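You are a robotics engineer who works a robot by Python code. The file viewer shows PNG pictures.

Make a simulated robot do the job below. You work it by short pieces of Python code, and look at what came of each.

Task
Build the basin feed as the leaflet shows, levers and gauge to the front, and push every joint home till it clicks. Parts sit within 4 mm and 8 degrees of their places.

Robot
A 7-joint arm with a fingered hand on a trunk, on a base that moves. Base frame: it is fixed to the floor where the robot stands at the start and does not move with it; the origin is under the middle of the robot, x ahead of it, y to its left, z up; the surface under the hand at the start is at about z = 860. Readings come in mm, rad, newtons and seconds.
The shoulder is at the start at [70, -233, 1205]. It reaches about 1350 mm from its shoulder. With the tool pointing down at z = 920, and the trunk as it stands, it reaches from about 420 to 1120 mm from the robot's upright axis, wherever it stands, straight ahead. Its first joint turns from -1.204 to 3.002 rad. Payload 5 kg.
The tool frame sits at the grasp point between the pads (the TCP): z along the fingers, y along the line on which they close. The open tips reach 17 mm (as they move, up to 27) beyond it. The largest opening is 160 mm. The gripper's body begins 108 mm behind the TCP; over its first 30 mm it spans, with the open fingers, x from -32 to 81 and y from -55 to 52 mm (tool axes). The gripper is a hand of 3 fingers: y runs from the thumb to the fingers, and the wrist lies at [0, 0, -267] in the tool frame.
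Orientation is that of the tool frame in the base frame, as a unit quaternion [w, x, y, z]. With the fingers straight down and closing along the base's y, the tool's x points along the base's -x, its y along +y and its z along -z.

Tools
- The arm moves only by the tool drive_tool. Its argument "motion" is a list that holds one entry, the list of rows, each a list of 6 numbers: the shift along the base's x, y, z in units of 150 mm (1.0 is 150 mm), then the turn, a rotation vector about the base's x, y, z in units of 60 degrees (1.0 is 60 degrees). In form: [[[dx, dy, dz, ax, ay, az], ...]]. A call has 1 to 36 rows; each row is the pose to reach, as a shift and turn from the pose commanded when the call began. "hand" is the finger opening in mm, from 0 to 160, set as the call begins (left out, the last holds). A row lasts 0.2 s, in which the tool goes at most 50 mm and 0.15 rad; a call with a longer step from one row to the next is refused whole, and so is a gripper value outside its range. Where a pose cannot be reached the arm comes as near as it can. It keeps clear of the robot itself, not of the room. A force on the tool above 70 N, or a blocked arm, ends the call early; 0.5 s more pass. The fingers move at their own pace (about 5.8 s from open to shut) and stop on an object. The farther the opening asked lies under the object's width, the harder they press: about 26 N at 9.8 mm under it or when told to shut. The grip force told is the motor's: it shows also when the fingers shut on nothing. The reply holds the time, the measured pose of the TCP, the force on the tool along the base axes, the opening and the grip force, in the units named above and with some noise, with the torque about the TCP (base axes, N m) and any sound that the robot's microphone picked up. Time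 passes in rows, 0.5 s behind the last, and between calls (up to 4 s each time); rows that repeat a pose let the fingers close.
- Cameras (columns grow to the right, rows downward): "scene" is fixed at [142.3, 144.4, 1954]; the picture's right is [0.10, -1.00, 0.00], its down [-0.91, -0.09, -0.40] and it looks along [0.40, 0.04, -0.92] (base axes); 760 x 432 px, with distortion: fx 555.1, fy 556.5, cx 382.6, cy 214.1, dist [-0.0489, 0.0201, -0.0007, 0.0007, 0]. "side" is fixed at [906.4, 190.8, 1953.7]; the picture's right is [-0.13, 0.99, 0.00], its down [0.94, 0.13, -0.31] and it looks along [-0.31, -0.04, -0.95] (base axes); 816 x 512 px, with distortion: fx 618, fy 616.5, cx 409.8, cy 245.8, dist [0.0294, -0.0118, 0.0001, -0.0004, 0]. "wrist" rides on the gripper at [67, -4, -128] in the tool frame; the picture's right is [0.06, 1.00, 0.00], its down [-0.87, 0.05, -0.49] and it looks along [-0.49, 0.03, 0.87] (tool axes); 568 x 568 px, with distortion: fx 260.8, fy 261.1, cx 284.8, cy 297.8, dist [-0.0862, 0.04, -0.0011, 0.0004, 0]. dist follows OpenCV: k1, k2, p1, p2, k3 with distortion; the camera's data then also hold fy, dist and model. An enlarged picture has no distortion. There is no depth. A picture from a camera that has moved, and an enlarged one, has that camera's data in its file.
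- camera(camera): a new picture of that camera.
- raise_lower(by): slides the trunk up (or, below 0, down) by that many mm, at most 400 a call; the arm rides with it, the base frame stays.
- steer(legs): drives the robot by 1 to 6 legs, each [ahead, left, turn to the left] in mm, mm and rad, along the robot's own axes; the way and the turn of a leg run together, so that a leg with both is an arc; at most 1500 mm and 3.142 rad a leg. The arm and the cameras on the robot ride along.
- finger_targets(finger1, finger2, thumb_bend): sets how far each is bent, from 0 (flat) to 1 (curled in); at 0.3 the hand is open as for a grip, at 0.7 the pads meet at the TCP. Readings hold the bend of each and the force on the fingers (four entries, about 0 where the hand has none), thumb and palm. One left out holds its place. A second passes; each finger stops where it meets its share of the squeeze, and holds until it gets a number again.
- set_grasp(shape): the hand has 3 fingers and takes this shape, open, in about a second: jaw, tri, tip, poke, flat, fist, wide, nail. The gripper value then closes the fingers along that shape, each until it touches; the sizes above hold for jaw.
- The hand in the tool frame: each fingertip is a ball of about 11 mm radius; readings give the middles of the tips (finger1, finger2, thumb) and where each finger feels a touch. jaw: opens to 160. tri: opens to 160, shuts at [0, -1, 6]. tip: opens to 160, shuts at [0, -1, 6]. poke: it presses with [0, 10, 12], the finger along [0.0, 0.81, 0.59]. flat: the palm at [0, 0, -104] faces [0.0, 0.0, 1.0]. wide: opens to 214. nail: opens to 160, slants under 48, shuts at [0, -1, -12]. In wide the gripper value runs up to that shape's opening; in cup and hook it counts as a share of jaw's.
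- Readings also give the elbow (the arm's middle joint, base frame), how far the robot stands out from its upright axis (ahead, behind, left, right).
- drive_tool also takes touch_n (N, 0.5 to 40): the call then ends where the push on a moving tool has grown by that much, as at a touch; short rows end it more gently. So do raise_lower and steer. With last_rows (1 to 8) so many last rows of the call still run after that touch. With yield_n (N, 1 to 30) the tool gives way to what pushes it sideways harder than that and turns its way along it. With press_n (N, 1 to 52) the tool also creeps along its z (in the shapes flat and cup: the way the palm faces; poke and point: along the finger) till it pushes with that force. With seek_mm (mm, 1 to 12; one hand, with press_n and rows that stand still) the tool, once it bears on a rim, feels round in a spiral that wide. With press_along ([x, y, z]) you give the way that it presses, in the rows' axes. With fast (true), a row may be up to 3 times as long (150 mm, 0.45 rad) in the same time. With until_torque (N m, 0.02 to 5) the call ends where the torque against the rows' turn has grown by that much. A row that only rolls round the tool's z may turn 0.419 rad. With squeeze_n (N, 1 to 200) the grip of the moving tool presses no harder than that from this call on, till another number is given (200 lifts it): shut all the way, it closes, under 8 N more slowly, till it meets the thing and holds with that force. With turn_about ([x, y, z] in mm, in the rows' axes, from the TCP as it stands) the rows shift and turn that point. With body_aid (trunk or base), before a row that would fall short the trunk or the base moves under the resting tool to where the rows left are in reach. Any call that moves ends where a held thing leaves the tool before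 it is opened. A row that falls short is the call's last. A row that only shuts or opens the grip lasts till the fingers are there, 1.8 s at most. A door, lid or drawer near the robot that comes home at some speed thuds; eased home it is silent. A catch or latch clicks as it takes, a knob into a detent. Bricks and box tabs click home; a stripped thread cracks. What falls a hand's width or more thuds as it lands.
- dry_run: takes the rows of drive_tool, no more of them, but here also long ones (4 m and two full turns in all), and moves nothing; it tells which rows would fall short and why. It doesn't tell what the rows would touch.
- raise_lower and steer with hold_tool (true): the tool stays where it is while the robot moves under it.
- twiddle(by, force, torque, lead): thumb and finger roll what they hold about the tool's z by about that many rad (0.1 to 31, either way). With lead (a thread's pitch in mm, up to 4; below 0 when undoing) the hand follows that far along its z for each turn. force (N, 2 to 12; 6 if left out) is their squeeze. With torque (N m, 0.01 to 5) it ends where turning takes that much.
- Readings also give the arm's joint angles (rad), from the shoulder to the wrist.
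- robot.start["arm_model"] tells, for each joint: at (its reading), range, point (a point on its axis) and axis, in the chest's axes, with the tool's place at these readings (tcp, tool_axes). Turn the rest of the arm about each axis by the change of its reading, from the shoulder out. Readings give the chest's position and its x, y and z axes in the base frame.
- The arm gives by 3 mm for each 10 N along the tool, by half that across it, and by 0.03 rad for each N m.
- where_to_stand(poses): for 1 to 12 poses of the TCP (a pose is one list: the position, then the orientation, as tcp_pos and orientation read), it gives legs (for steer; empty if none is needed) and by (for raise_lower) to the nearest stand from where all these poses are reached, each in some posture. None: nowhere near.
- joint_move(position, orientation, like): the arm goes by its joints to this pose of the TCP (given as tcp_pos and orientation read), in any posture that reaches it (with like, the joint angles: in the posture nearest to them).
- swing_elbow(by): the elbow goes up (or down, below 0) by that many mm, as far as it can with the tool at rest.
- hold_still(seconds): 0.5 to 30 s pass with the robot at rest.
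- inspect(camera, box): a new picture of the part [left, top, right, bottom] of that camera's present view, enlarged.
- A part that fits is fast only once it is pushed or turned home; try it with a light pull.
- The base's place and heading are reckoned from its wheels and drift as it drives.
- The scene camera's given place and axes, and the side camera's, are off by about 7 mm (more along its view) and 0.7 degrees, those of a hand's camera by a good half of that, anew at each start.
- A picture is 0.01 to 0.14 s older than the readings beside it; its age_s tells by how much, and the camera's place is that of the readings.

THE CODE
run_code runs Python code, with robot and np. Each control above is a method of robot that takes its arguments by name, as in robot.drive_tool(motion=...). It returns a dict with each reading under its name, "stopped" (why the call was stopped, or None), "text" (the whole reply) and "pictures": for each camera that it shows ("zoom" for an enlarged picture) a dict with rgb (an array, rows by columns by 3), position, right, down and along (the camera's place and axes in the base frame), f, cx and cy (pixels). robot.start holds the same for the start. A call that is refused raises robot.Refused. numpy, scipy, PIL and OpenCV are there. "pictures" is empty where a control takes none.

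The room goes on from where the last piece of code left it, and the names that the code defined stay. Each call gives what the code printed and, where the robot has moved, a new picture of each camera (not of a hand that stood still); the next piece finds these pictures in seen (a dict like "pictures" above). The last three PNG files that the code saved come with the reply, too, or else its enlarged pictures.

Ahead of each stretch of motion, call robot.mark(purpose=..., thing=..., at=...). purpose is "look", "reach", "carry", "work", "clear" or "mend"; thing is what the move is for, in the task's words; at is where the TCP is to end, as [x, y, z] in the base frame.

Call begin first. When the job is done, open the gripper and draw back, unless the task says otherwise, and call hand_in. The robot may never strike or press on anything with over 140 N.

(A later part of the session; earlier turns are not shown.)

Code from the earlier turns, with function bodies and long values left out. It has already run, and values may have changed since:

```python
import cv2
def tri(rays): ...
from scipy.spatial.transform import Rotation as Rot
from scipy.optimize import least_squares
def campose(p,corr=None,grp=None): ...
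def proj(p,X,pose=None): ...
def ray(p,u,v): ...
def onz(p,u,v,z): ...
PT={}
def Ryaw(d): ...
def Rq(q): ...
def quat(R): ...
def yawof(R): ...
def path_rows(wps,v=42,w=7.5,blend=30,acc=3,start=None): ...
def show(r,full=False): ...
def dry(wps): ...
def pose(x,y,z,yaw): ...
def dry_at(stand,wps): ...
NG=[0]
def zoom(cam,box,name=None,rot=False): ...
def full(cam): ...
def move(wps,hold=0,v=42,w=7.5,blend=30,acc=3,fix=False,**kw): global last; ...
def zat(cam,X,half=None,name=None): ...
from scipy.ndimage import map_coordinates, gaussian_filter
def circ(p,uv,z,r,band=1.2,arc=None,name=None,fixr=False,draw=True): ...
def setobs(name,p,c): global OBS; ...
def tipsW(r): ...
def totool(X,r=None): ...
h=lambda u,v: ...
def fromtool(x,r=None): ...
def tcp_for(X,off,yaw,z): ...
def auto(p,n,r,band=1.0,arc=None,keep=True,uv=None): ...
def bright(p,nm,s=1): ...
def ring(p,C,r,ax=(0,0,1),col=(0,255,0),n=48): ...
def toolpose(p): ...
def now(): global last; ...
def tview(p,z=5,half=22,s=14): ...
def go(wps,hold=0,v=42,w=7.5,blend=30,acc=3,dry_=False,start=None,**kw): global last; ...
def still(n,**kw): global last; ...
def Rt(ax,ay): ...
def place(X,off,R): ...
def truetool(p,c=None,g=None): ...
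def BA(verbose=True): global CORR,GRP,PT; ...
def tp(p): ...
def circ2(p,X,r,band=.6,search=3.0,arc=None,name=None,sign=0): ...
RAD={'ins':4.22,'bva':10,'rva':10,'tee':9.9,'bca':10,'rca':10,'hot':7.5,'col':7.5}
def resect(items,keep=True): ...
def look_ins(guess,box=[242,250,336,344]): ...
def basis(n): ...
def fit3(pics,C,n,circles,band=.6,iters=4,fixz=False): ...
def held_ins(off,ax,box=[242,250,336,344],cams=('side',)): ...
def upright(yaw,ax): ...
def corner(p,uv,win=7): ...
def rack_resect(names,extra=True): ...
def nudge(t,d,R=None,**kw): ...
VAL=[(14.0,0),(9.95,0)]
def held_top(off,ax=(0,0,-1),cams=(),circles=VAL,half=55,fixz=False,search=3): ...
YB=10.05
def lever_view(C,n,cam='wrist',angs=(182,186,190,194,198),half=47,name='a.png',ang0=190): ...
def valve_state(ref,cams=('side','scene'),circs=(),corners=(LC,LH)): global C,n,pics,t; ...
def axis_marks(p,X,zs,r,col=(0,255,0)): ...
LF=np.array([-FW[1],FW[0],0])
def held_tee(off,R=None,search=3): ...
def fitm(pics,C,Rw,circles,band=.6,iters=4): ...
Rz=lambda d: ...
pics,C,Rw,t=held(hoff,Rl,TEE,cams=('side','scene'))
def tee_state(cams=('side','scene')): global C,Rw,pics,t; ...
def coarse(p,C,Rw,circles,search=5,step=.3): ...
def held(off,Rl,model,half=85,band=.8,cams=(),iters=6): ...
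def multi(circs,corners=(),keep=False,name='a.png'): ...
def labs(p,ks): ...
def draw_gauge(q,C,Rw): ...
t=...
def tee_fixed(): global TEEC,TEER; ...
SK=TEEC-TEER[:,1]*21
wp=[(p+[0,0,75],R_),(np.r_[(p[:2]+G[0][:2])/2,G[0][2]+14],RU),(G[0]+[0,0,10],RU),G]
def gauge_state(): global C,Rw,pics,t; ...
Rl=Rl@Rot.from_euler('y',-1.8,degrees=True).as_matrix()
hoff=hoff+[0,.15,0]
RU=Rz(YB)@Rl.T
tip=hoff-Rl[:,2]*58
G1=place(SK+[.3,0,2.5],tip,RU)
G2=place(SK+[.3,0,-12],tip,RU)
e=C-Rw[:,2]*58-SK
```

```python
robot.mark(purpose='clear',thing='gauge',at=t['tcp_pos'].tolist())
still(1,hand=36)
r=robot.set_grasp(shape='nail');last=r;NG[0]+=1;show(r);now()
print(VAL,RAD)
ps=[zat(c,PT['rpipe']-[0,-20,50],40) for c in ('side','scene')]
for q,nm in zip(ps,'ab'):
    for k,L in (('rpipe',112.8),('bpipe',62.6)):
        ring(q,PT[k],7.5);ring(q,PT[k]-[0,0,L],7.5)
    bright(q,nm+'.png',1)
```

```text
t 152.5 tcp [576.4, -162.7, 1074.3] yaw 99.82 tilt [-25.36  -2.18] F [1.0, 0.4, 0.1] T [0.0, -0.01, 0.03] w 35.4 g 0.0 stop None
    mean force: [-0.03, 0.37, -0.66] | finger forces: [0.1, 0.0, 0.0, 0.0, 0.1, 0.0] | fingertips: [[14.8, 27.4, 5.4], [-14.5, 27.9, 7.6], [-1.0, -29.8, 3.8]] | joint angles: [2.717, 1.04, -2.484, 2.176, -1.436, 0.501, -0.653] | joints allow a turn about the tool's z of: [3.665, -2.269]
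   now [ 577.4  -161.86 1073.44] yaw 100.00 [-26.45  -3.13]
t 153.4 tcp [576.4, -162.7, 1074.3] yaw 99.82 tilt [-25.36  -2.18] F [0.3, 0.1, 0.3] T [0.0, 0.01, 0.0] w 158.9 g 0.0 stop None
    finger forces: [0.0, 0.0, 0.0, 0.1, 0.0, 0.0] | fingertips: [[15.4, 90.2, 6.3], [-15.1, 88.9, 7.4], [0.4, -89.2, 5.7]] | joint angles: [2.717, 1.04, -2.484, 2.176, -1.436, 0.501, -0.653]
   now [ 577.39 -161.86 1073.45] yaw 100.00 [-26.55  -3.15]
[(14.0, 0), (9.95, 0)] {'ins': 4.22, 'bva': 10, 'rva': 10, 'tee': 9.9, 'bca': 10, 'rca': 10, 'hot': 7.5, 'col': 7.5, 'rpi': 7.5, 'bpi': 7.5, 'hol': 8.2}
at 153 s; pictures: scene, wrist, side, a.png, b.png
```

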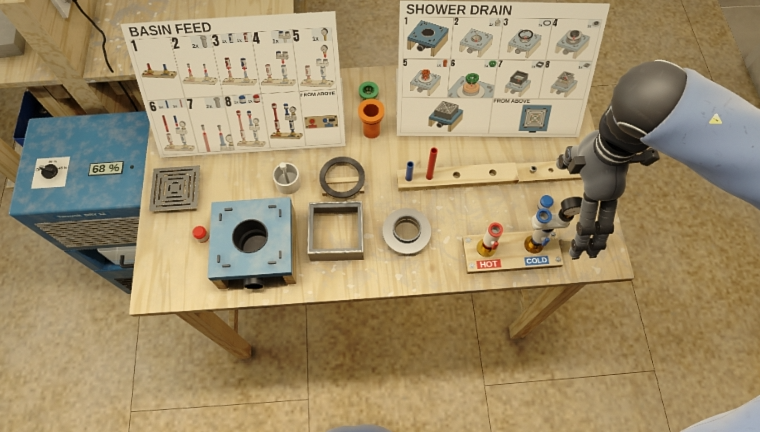

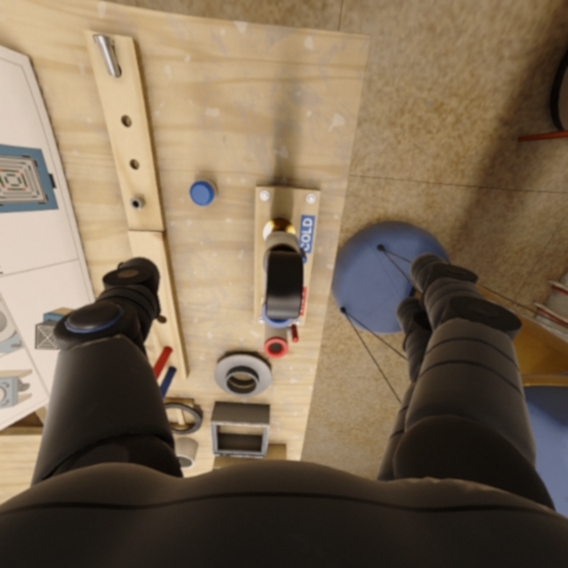

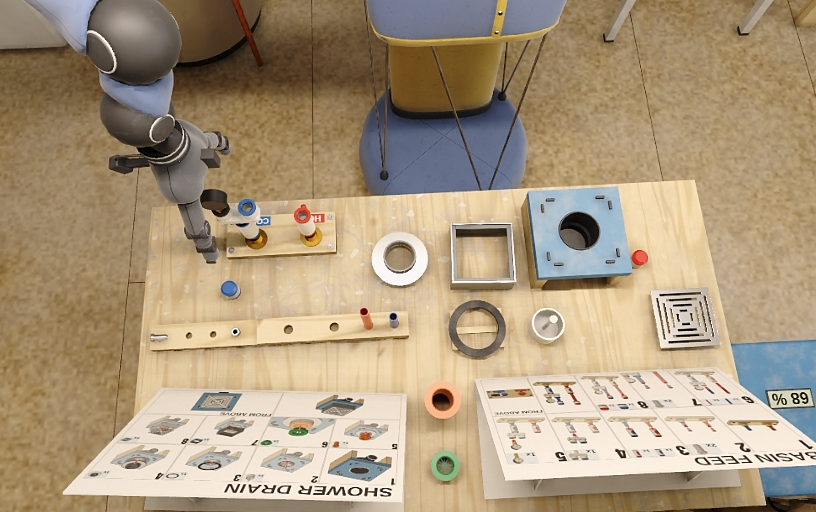

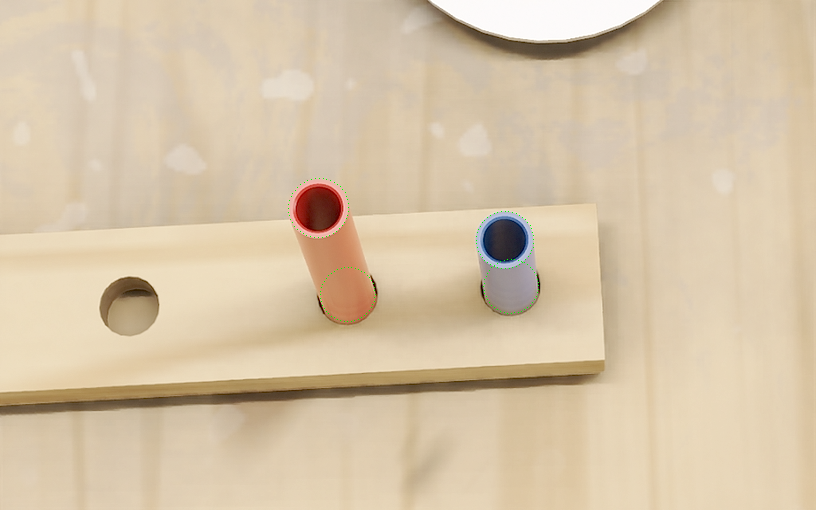

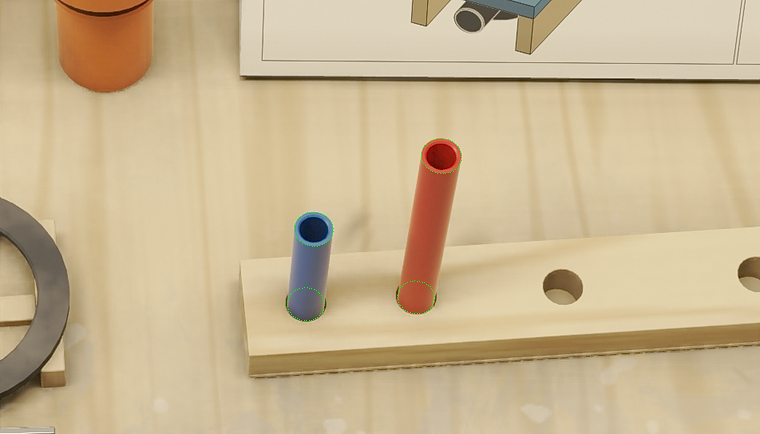

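```python
t=now()
R=Ryaw(100.05)
poff=np.array([0,4.5,-85.])
H,_=place(PT['rpipe'],[0,4.5,22],R)
wps=[(t['tcp_pos']+[0,0,50],R),(np.r_[H[:2]+[-15,-30],1115],R),(H,R)]
go(wps,v=22,blend=40,dry_=True)
robot.mark(purpose='reach',thing='long red pipe',at=place(PT['rpipe'],poff,R)[0].tolist())
go(wps,v=19,blend=40,hand=26)
t=multi([('rpipe',{'arc':(0,200)}),'holeT'],[['Lh_fr','Lh_nr']])
print(totool(PT['rpipe'],t))
```

```text
now [ 577.39 -161.86 1073.45] yaw 100.00 [-26.55  -3.15]
21 every row is in reach
fingertips at the last pose, as now bent (base frame): [[626.0, 57.0, 1015.0], [622.0, 87.0, 1013.0], [800.0, 104.0, 1014.0]]
23 rows; aim [ 712.45   87.88 1015.84]
t 158.5 tcp [712.3, 87.3, 1019.7] yaw 99.98 tilt [-0.79 -7.17] F [0.6, -0.2, -0.4] T [-0.01, 0.01, 0.03] w 26.4 g 0.0 stop None
    finger forces: [0.0, 0.0, 0.1, 0.0, 0.0, 0.1] | fingertips: [[14.7, 23.9, -10.7], [-15.2, 24.2, -11.8], [0.2, -26.3, -12.8]] | joint angles: [2.286, 0.606, -2.229, 1.904, -1.196, 0.466, -0.375] | joints allow a turn about the tool's z of: [3.316, -2.618]
   now [ 712.57   87.53 1021.19] yaw 100.01 [-0.08 -4.79]
   err [ 0.13 -0.35  5.35] [-4.79  0.08 -0.75]
rpipe wrist C [708.35  87.17 993.84] r 7.53 uv [278.63 283.44] mad 0.01
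holeT wrist C [732.76 -51.14 881.1 ] r 8.20 uv [283.63 273.48] mad 0.02
resect [ 0.31 -0.07  0.31 -0.32  0.15 -0.45] res [ 0.13 -0.06 -0.1   0.06] 
   true [ 712.22   87.58 1020.91] yaw 100.03 [-0.07 -4.46]
resect [ 0.19 -0.1   0.19 -0.67  0.73 -0.21] res [ 0.25 -0.25 -0.42  0.13 -1.64 -0.33  7.82  0.55] 
   true [ 712.26   87.56 1021.02] yaw 100.04 [-0.75 -4.26]
[-0.4   4.22 27.19]
at 159 s; pictures: scene, wrist, side, a.png
```

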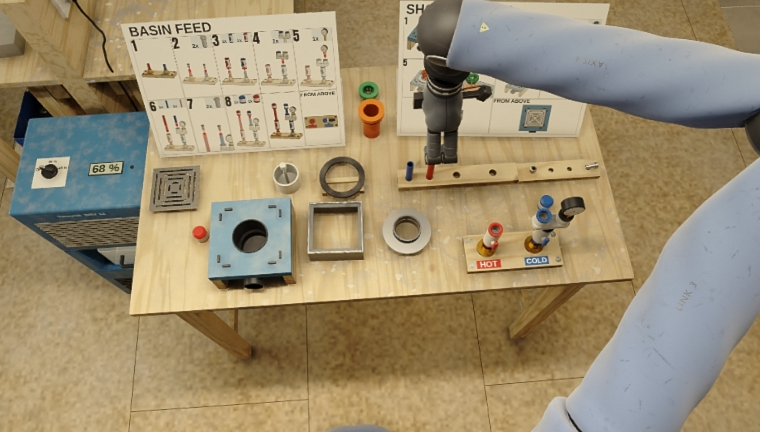

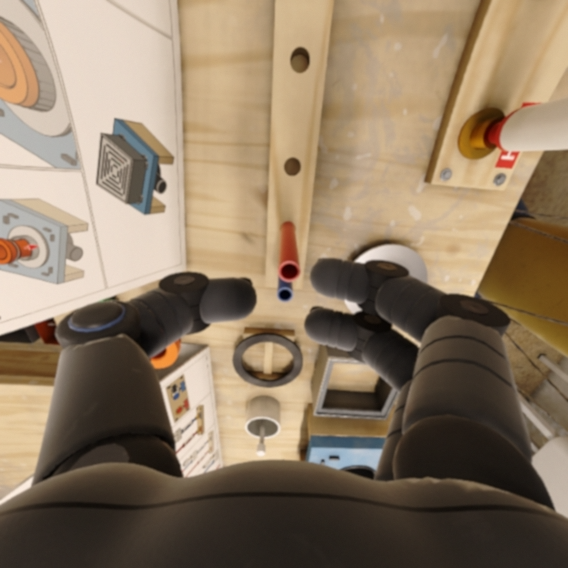

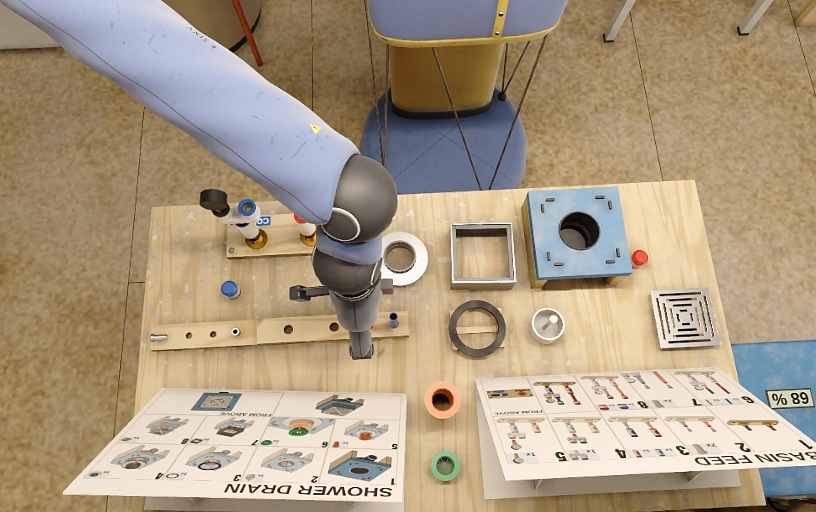

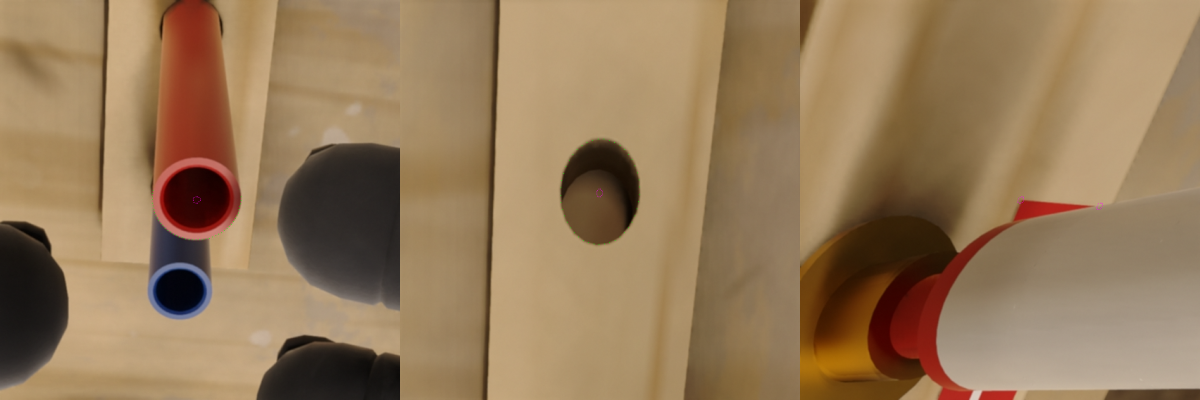

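```python
t=multi([('rpipe',{'arc':(0,200)}),'holeT'])
go([place(PT['rpipe'],poff,R)],v=15,start=t,hand=20,hold=1)
def pipe_lines(p,C,n,s0,s1,r=7.5,band=2.0,N=40):
    """edge points of a cylinder's two silhouettes: returns rays"""
    im=p.setdefault('sm',np.stack([gaussian_filter(p['rgb'][...,c].astype(float),0.8) for c in range(3)]))
    o,_=campose(p);n=np.array(n,float)/np.linalg.norm(n);d=C-o;d=d-(d@n)*n;D=np.linalg.norm(d);d/=D;e=np.cross(n,d)
    out=[];Hh,W=p['rgb'].shape[:2]
    for sg in(1,-1):
        u=sg*e*np.sqrt(1-(r/D)**2)-d*r/D;ds=np.linspace(-band,band,81)
        for s in np.linspace(s0,s1,N):
            P=C-n*s+u*(r+ds)[:,None];q=proj(p,P)
            if q.min()<2 or q[:,0].max()>W-3 or q[:,1].max()>Hh-3: continue
            val=np.stack([map_coordinates(im[c],[q[:,1],q[:,0]],order=1) for c in range(3)],-1)
            g=np.linalg.norm(np.gradient(gaussian_filter(val,(1.5,0)),axis=0),axis=-1);k=g.argmax()
            if 1<k<79: out.append((o,P[k]-o,sg,q[k]))
    return out
def fit_pipe(spec,C,n,r=7.5,band=2.0):
    """spec: list of (picture,[(s0,s1),...]) with s measured down from the top C"""
    C=np.array(C,float);n=np.array(n,float)
    for it in range(3):
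        E=[(p,x) for p,ss in spec for s0,s1 in ss for x in pipe_lines(p,C,n,s0,s1,r,band*[1,.5,.25][it])]
        O=np.array([x[0] for _,x in E]);Dd=np.array([x[1] for _,x in E]);S=np.array([x[2] for _,x in E])
        a,b,n=basis(n)
        def f(x):
            nn=n+a*x[2]+b*x[3];m=np.cross(nn,Dd);m/=np.linalg.norm(m,axis=1)[:,None]
            return np.r_[((O-(C+a*x[0]+b*x[1]))*m).sum(1)-S*r,x[:2]*.02,x[2:]*1.]
        s=least_squares(f,np.zeros(4),loss='cauchy',f_scale=[.3,.1,.05][it]);x=s.x
        C=C+a*x[0]+b*x[1];n=n+a*x[2]+b*x[3];n/=np.linalg.norm(n)
    for (p,xx),res in zip(E,s.fun):
        ov=p.setdefault('ov',p['rgb'].copy());cv2.circle(ov,tuple(int(round(v)) for v in xx[3]),1,(0,255,0) if abs(res)<.12 else (255,0,255),-1)
    print('pipe top',C,'axis',n*1000,'mad %.3f'%np.median(np.abs(s.fun)),len(E));return C,n
p=zoom('wrist',[165,230,405,470]);t=tp(p)
C,n=fit_pipe([(p,[(3,108)])],PT['rpipe'],[0,0,1.])
ring(p,C,7.5,n);bright(p,'a.png',2)
print(totool(C,t),n@Rq(t['orientation'])*1000,totool(C-73*n,t))
```

```text
rpipe wrist C [708.35  87.17 993.84] r 7.52 uv [278.63 283.47] mad 0.01
holeT wrist C [732.76 -51.14 881.1 ] r 8.20 uv [283.63 273.48] mad 0.02
resect [ 0.31 -0.07  0.32 -0.32  0.15 -0.45] res [ 0.13 -0.06 -0.1   0.06] 
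   true [ 712.22   87.58 1020.9 ] yaw 100.03 [-0.07 -4.45]
12 rows; aim [712.45  87.88 908.84]
t 161.3 tcp [712.8, 88.6, 908.2] yaw 99.98 tilt [-1.53  1.29] F [-0.4, 0.9, -1.1] T [0.0, -0.02, -0.01] w 19.9 g 0.0 stop None
    finger forces: [0.1, 0.1, 0.0, 0.1, 0.0, 0.1] | fingertips: [[14.9, 20.5, -11.1], [-15.0, 20.9, -10.9], [-0.7, -21.9, -14.1]] | joint angles: [2.1, 0.635, -2.196, 1.918, -1.157, 0.295, -0.356] | joints allow a turn about the tool's z of: [3.316, -2.618]
   now [711.54  88.83 908.2 ] yaw 100.07 [-2.91  2.35]
   err [-0.91  0.95 -0.65] [2.35 2.91 0.33]
pipe top [707.61  84.8  993.81] axis [ 20.27 -63.16 997.8 ] mad 0.069 80
[  3.04   4.79 -85.61] [  62.92   -6.47 -998.  ] [ -1.56   5.26 -12.75]
at 161 s; pictures: scene, wrist, side, a.png
```

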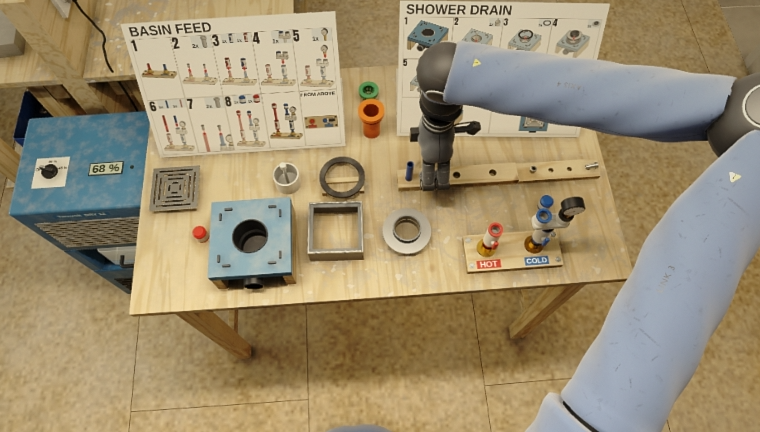

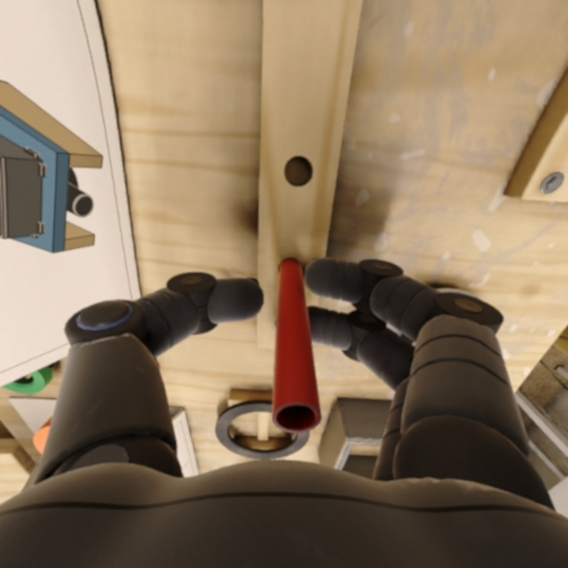

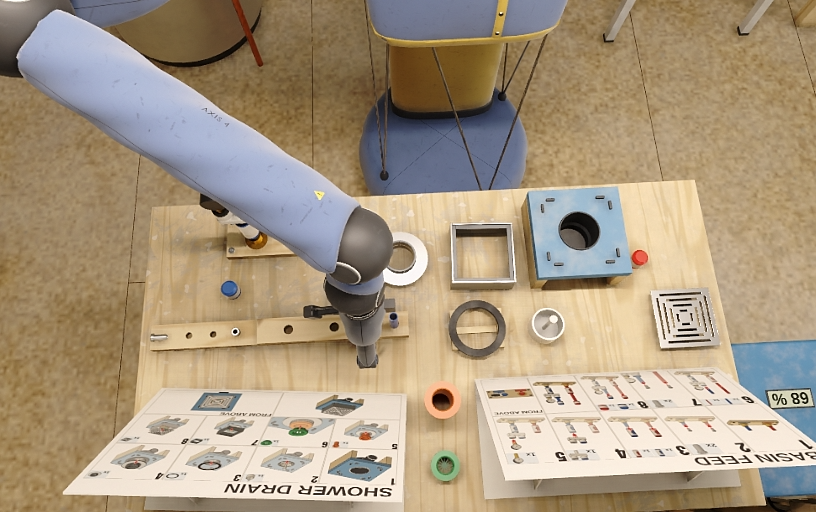

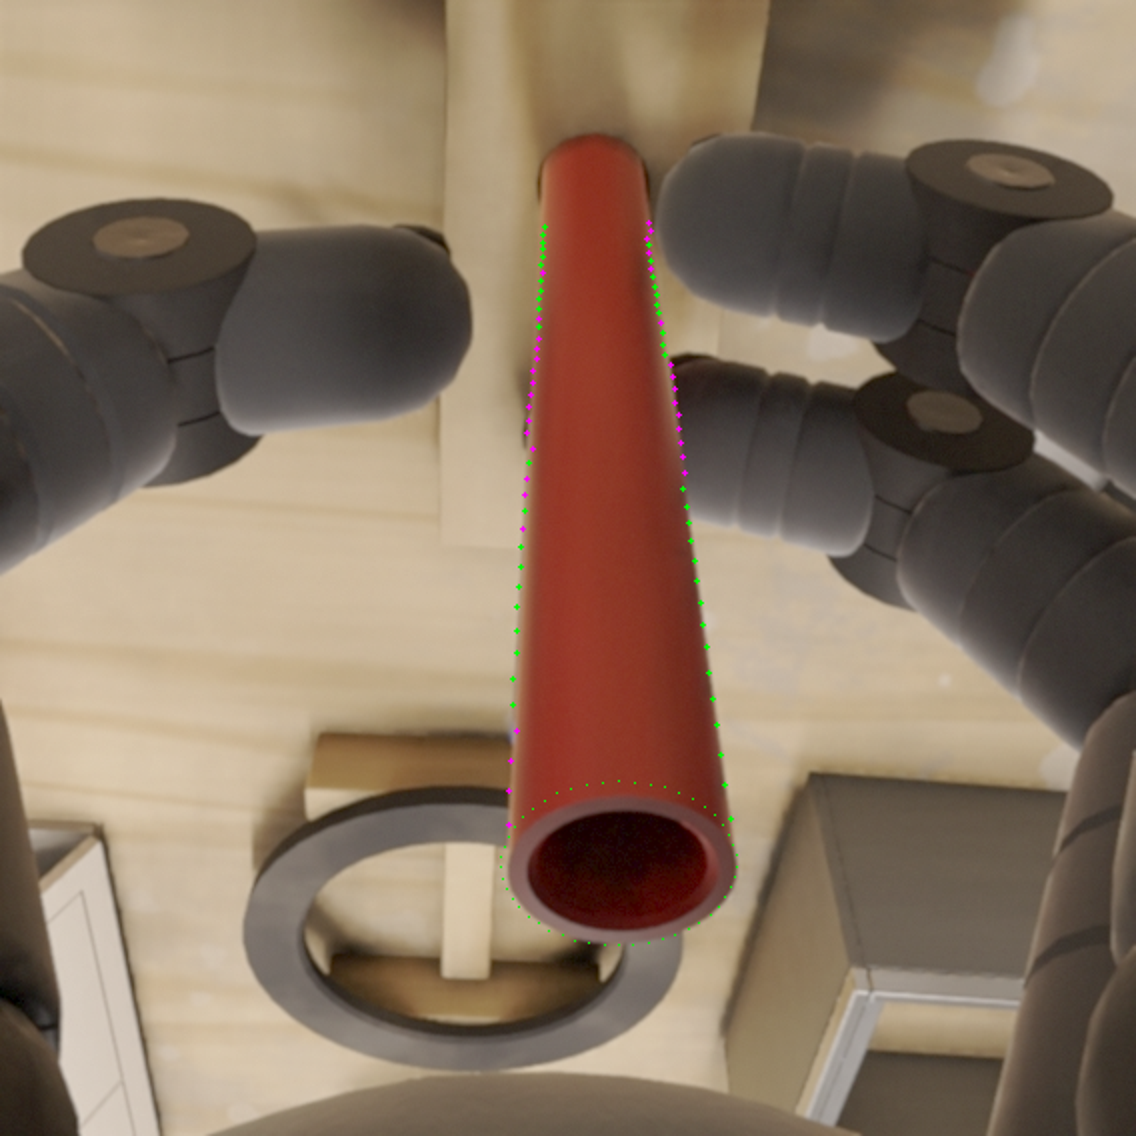

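```python
p=zat('wrist',PT['rpipe'],50);t=tp(p)
C,r_,_=circ2(p,PT['rpipe'],5.65,.6,name='bore');print(totool(C,t))
if np.abs(totool(C,t)[:2]-[0,4.7]).max()<1.4:
    still(3,hand=0,squeeze_n=8)
p=zat('wrist',PT['rpipe'],50);t=tp(p)
C,r_,_=circ2(p,PT['rpipe'],5.65,.6,search=6,name='bore');print(totool(C,t))
q=zoom('wrist',[165,230,405,470]);ring(q,C,7.5);bright(q,'a.png',2)
```

```text
bore wrist C [707.22  85.37 993.84] r 6.11 uv [307.91 263.01] mad 0.02
[  2.41   5.06 -85.64]
bore wrist C [707.23  85.37 993.84] r 6.11 uv [307.86 263.01] mad 0.02
[  2.41   5.06 -85.64]
at 161 s; pictures: a.png
```

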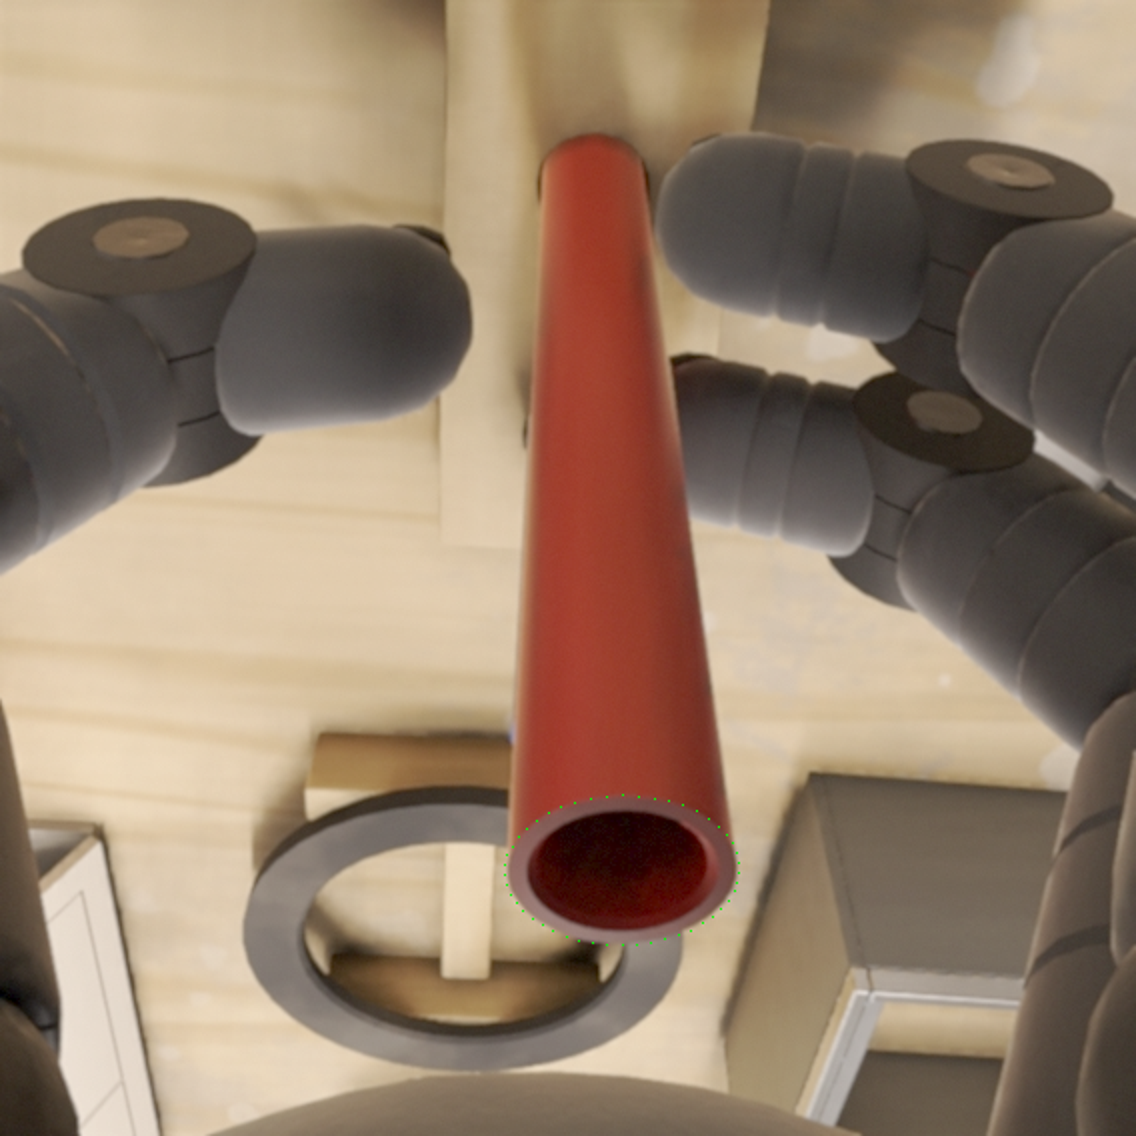

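```python
B=np.r_[PT['rpipe'][:2],881.1]
p=zat('wrist',B,48);t=tp(p)
C,r_,_=circ2(p,B,8.2,.5,search=2,arc=(185,375),name='foot');print(totool(C,t))
HG=B+(PT['holeT']-B)*(65/140.2)
q=zat('wrist',HG,48);C2,_,_=circ2(q,HG,8.2,.5,name='holeG');print(HG,C2-HG)
q2=zat('side',HG,20);C3,_,_=circ2(q2,HG,8.2,.5,name='holeG');print(C2-C3)
bright(p,'a.png',2)
p=zat('wrist',PT['rpipe'],50)
C,n=fit3([p],[707.22,85.37,993.84],[0,0,1.],[(7.5,0)]);print(totool(C,t))
```

```text
foot wrist C [706.83  86.73 881.1 ] r 7.68 uv [292.28 288.06] mad 0.09
[ 1.32  4.93 27.11]
holeG wrist C [717.36  27.43 881.1 ] r 8.14 uv [290.94 344.48] mad 0.03
[719.36  23.1  881.1 ] [-1.99  4.33  0.  ]
holeG side C [717.92  26.43 881.1 ] r 8.34 uv [431.65 249.23] mad 0.15
[-0.56  1.    0.  ]
fit3 C [706.86  86.53 992.97] axis [ -0.12  -0.11 100.  ] tilt 0.1 dr [-0.] mad 0.014
[  1.21   5.22 -84.77]
at 161 s; pictures: a.png
```

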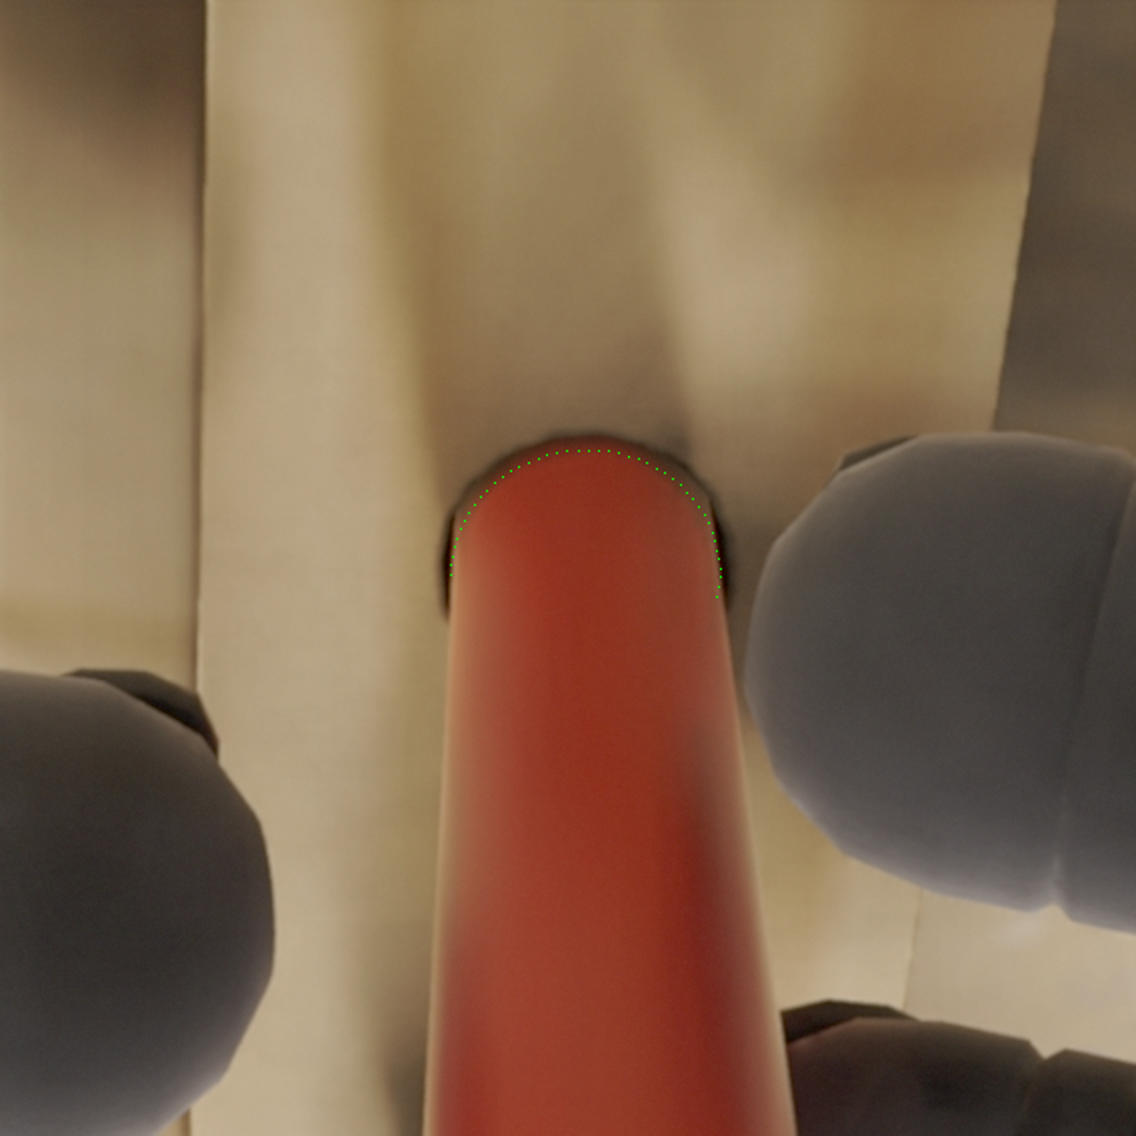

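```python
t=now()
d=Rq(t['orientation'])@np.array([.8,0,0])
nudge(t,d,hold=2,hand=0,squeeze_n=8)
def held_pipe(off,ax=(0,0,-1),search=4,half=50):
    t=tp(full('wrist'));R=Rq(t['orientation']);X=fromtool(off,t)
    p=zat('wrist',X,half)
    C,_,_=circ2(p,X,7.5,.6,search)
    C,n=fit3([p],C,R@np.array(ax),[(7.5,0)])
    print('   in tool',totool(C,t),n@R*100);return p,C,n,t
p,C,n,t=held_pipe([0,5,-84.8])
q=zoom('wrist',[165,230,405,470]);ring(q,C,7.5,n);ring(q,C-n*112.8,7.5,n);bright(q,'a.png',2)
```

```text
now [711.54  88.83 908.2 ] yaw 100.07 [-2.91  2.35]
3 rows; aim [711.68  88.04 908.2 ]
t 163.1 tcp [712.8, 88.4, 908.2] yaw 99.98 tilt [-1.53  1.29] F [-0.4, -0.1, 0.1] T [-0.01, 0.01, 0.01] w 1.5 g 7.8 stop None
    mean force: [0.03, 0.23, 0.13] | finger forces: [2.8, 2.7, 0.0, 0.0, 4.8, 0.0] | fingertips: [[14.9, 9.2, -13.1], [-14.1, 9.2, -13.2], [0.0, -12.7, -14.0]] | touch: [[6.9, 5.9, -12.4], [-7.0, 6.3, -13.1], [0.7, -3.0, -14.5]] | joint angles: [2.1, 0.635, -2.196, 1.918, -1.157, 0.295, -0.356] | joints allow a turn about the tool's z of: [3.316, -2.618]
   now [711.55  88.65 908.21] yaw 100.06 [-2.86  2.51]
   err [-0.12  0.61  0.01] [ 0.17 -0.06 -0.12]
None wrist C [704.42  91.54 993.02] r 7.17 uv [303.66 325.94] mad 0.08
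fit3 C [ 728.08   22.48 1041.78] axis [ 2.86 -2.97 99.91] tilt 2.4 dr [-0.01] mad 0.026
   in tool [  67.65   -4.39 -133.78] [  3.13  -2.06 -99.93]
at 163 s; pictures: scene, wrist, side, a.png
```

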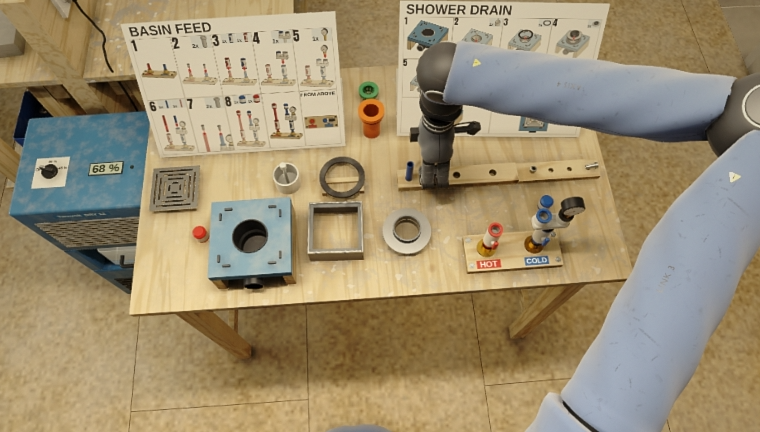

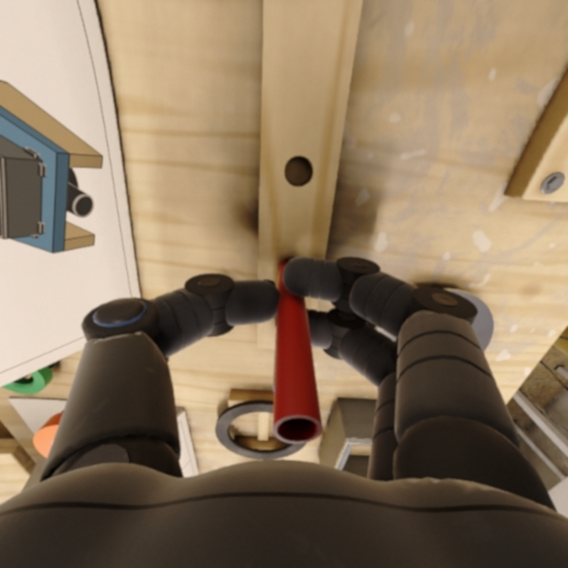

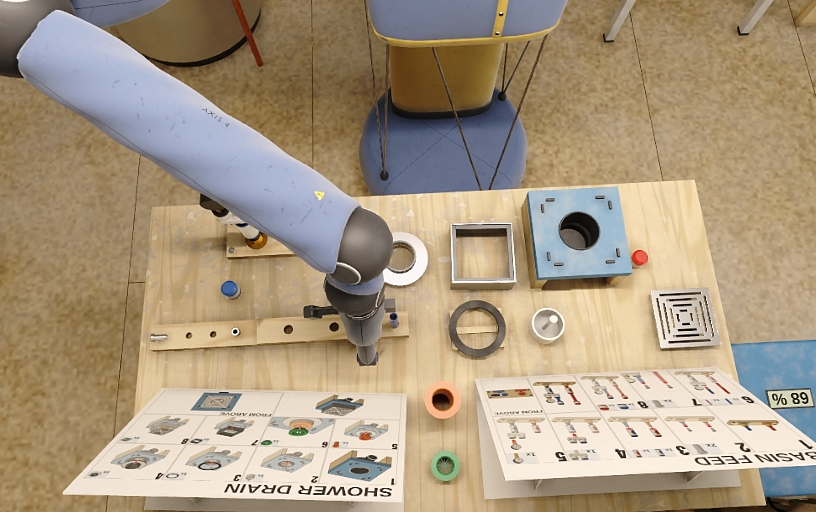

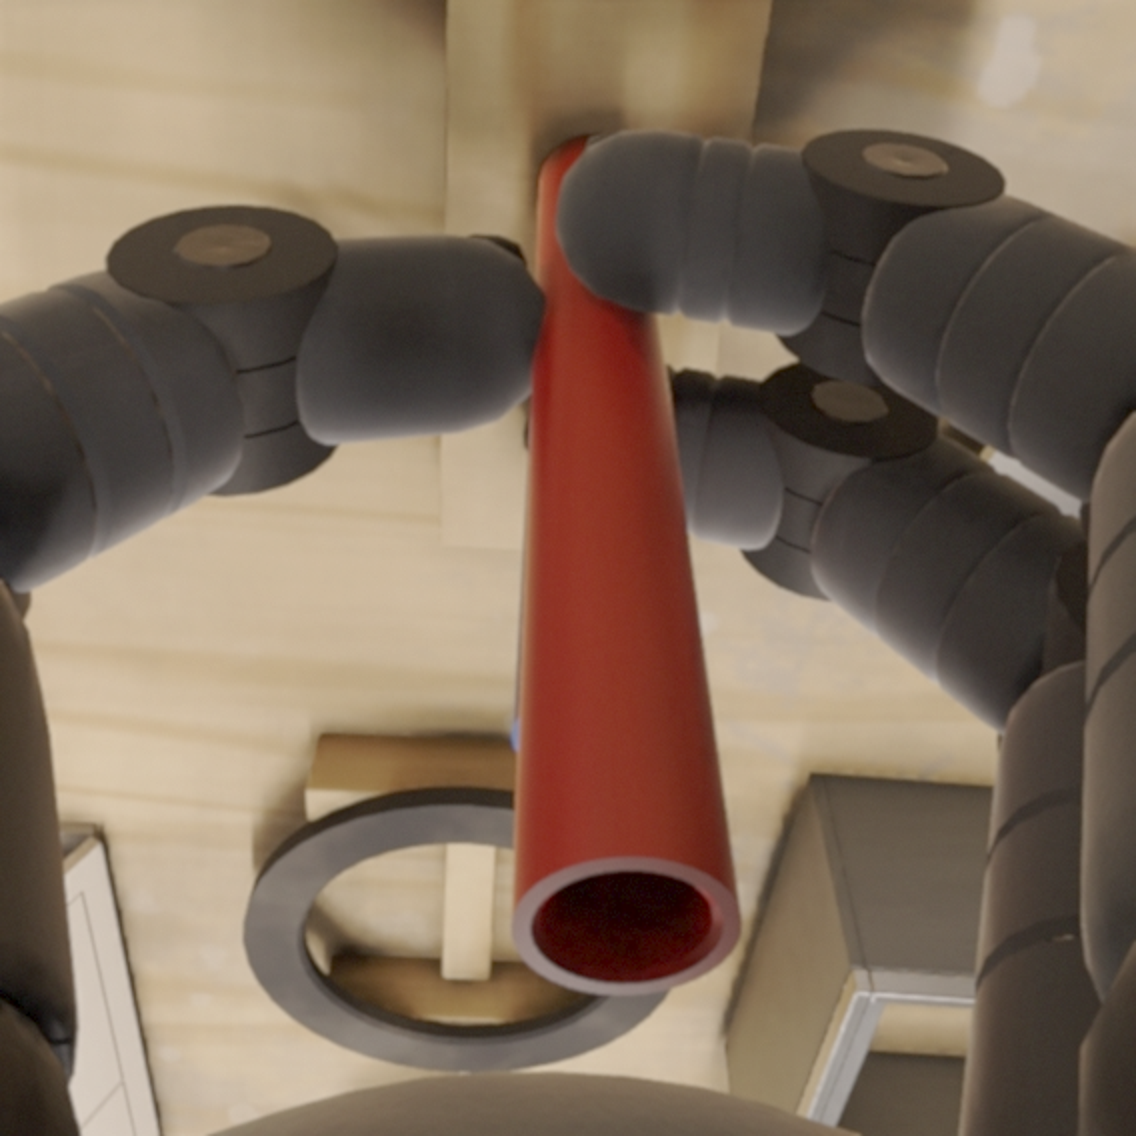

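```python
p,C,n,t=held_pipe([-4,5.8,-85.5],search=3)
bright(p,'a.png',2)
print(totool(C-n*72,t),totool(C-n*132,t))
```

```text
None wrist C [705.37  90.93 993.73] r 7.62 uv [285.34 272.15] mad 0.06
fit3 C [705.94  88.98 995.06] axis [-1.3   1.48 99.98] tilt 1.1 dr [-0.] mad 0.006
   in tool [ -1.56   5.67 -86.84] [ -1.98   1.26 -99.97]
[ -0.14   4.77 -14.85] [ 1.05  4.02 45.13]
at 163 s; pictures: a.png
```

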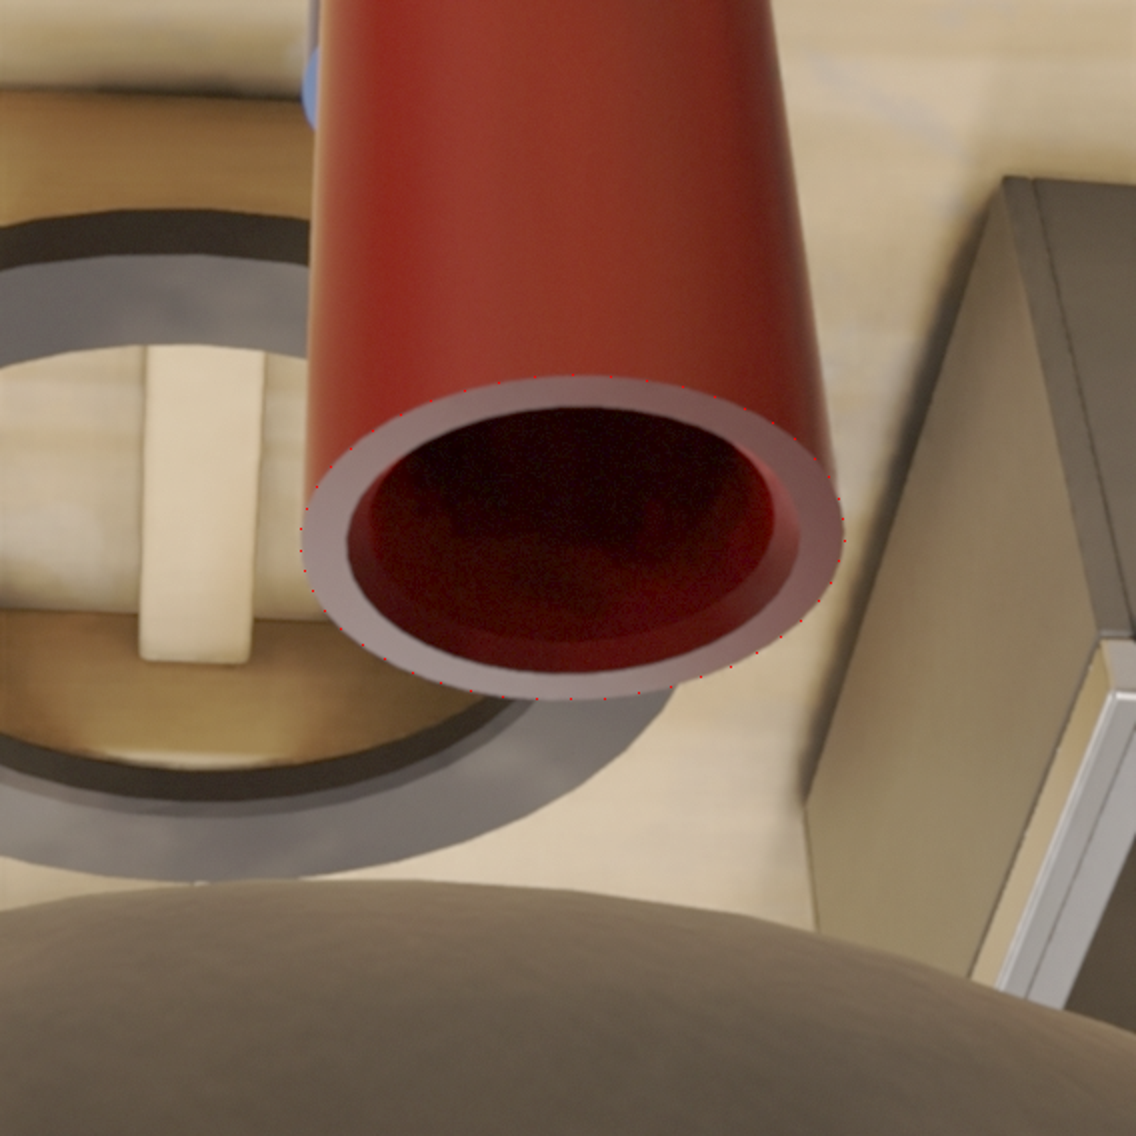

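```python
R0=Rq(t['orientation']);ptop=totool(C,t);pax=n@R0;PL=132.2;pbot=ptop-pax*PL
PT['rvalve2']=PT['hot']+[-1.53,.45,49.1]
Ru=upright(100.05,pax)
H,_=place(PT['rvalve2']+[0,0,12],pbot,Ru)
p0=t['tcp_pos']
wps=[(p0+[0,0,70],R0),(H+[35,30,18],Ru),(H,Ru)]
go(wps,v=13,blend=35,dry_=True)
robot.mark(purpose='carry',thing='long red pipe',at=(H-[0,0,28]).tolist())
go(wps,v=13,blend=35,acc=4)
p,C,n,t=held_pipe(ptop,pax,search=3)
ps=[zat('wrist',PT['rvalve2'],60),zat('side',PT['rvalve2']+[0,0,15],24),zat('scene',PT['rvalve2']+[0,0,15],24)]
for q,nm in zip(ps,'abc'):
    ring(q,PT['rvalve2'],14,col=(0,255,255));ring(q,C-n*PL,7.5,n);bright(q,nm+'.png',1.5)
```

```text
25 every row is in reach
fingertips at the last pose, as now bent (base frame): [[571.0, -41.0, 1054.0], [543.0, -51.0, 1055.0], [549.0, -25.0, 1055.0]]
26 rows; aim [ 552.78  -36.68 1041.16]
t 168.8 tcp [553.6, -36.5, 1041.9] yaw 99.86 tilt [-12.06 -12.27] F [-0.1, -0.2, 0.2] T [-0.01, 0.02, -0.01] w 1.4 g 8.2 stop None
    finger forces: [2.7, 2.8, 0.0, 0.1, 4.9, 0.0] | fingertips: [[15.1, 9.1, -11.4], [-14.1, 9.2, -13.2], [0.4, -12.6, -13.9]] | touch: [[7.2, 5.3, -11.2], [-7.3, 6.1, -12.4], [0.1, -2.6, -13.9]] | joint angles: [2.527, 0.89, -2.304, 2.295, -1.276, 0.464, -2.058] | joints allow a turn about the tool's z of: [5.061, -0.873]
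   now [ 553.73  -36.82 1041.72] yaw 99.97 [-13.09 -11.22]
   err [ 0.94 -0.14  0.55] [ 7.35 -1.18 -1.49]
None wrist C [ 557.15  -44.25 1128.6 ] r 7.34 uv [341.63 271.28] mad 0.17
fit3 C [ 556.58  -44.66 1128.15] axis [ 1.41 -4.48 99.89] tilt 2.7 dr [-0.] mad 0.001
   in tool [ -1.4    8.87 -86.37] [ -1.82   5.29 -99.84]
Traceback (most recent call last):
  File "code92", line 13, in <module>
    ring(q,PT['rvalve2'],14,col=(0,255,255));ring(q,C-n*PL,7.5,n);bright(q,nm+'.png',1.5)
                                                                  ~~~~~~^^^^^^^^^^^^^^^^^
  File "code25", line 8, in bright
    Image.fromarray(g).resize((g.shape[1]*s,g.shape[0]*s),Image.BICUBIC).save(nm)
    ~~~~~~~~~~~~~~~~~~~~~~~~~^^^^^^^^^^^^^^^^^^^^^^^^^^^^^^^^^^^^^^^^^^^
TypeError: 'float' object cannot be interpreted as an integer
at 169 s; pictures: scene, wrist, side, 848_zoom.png, 850_zoom.png, 852_zoom.png
```

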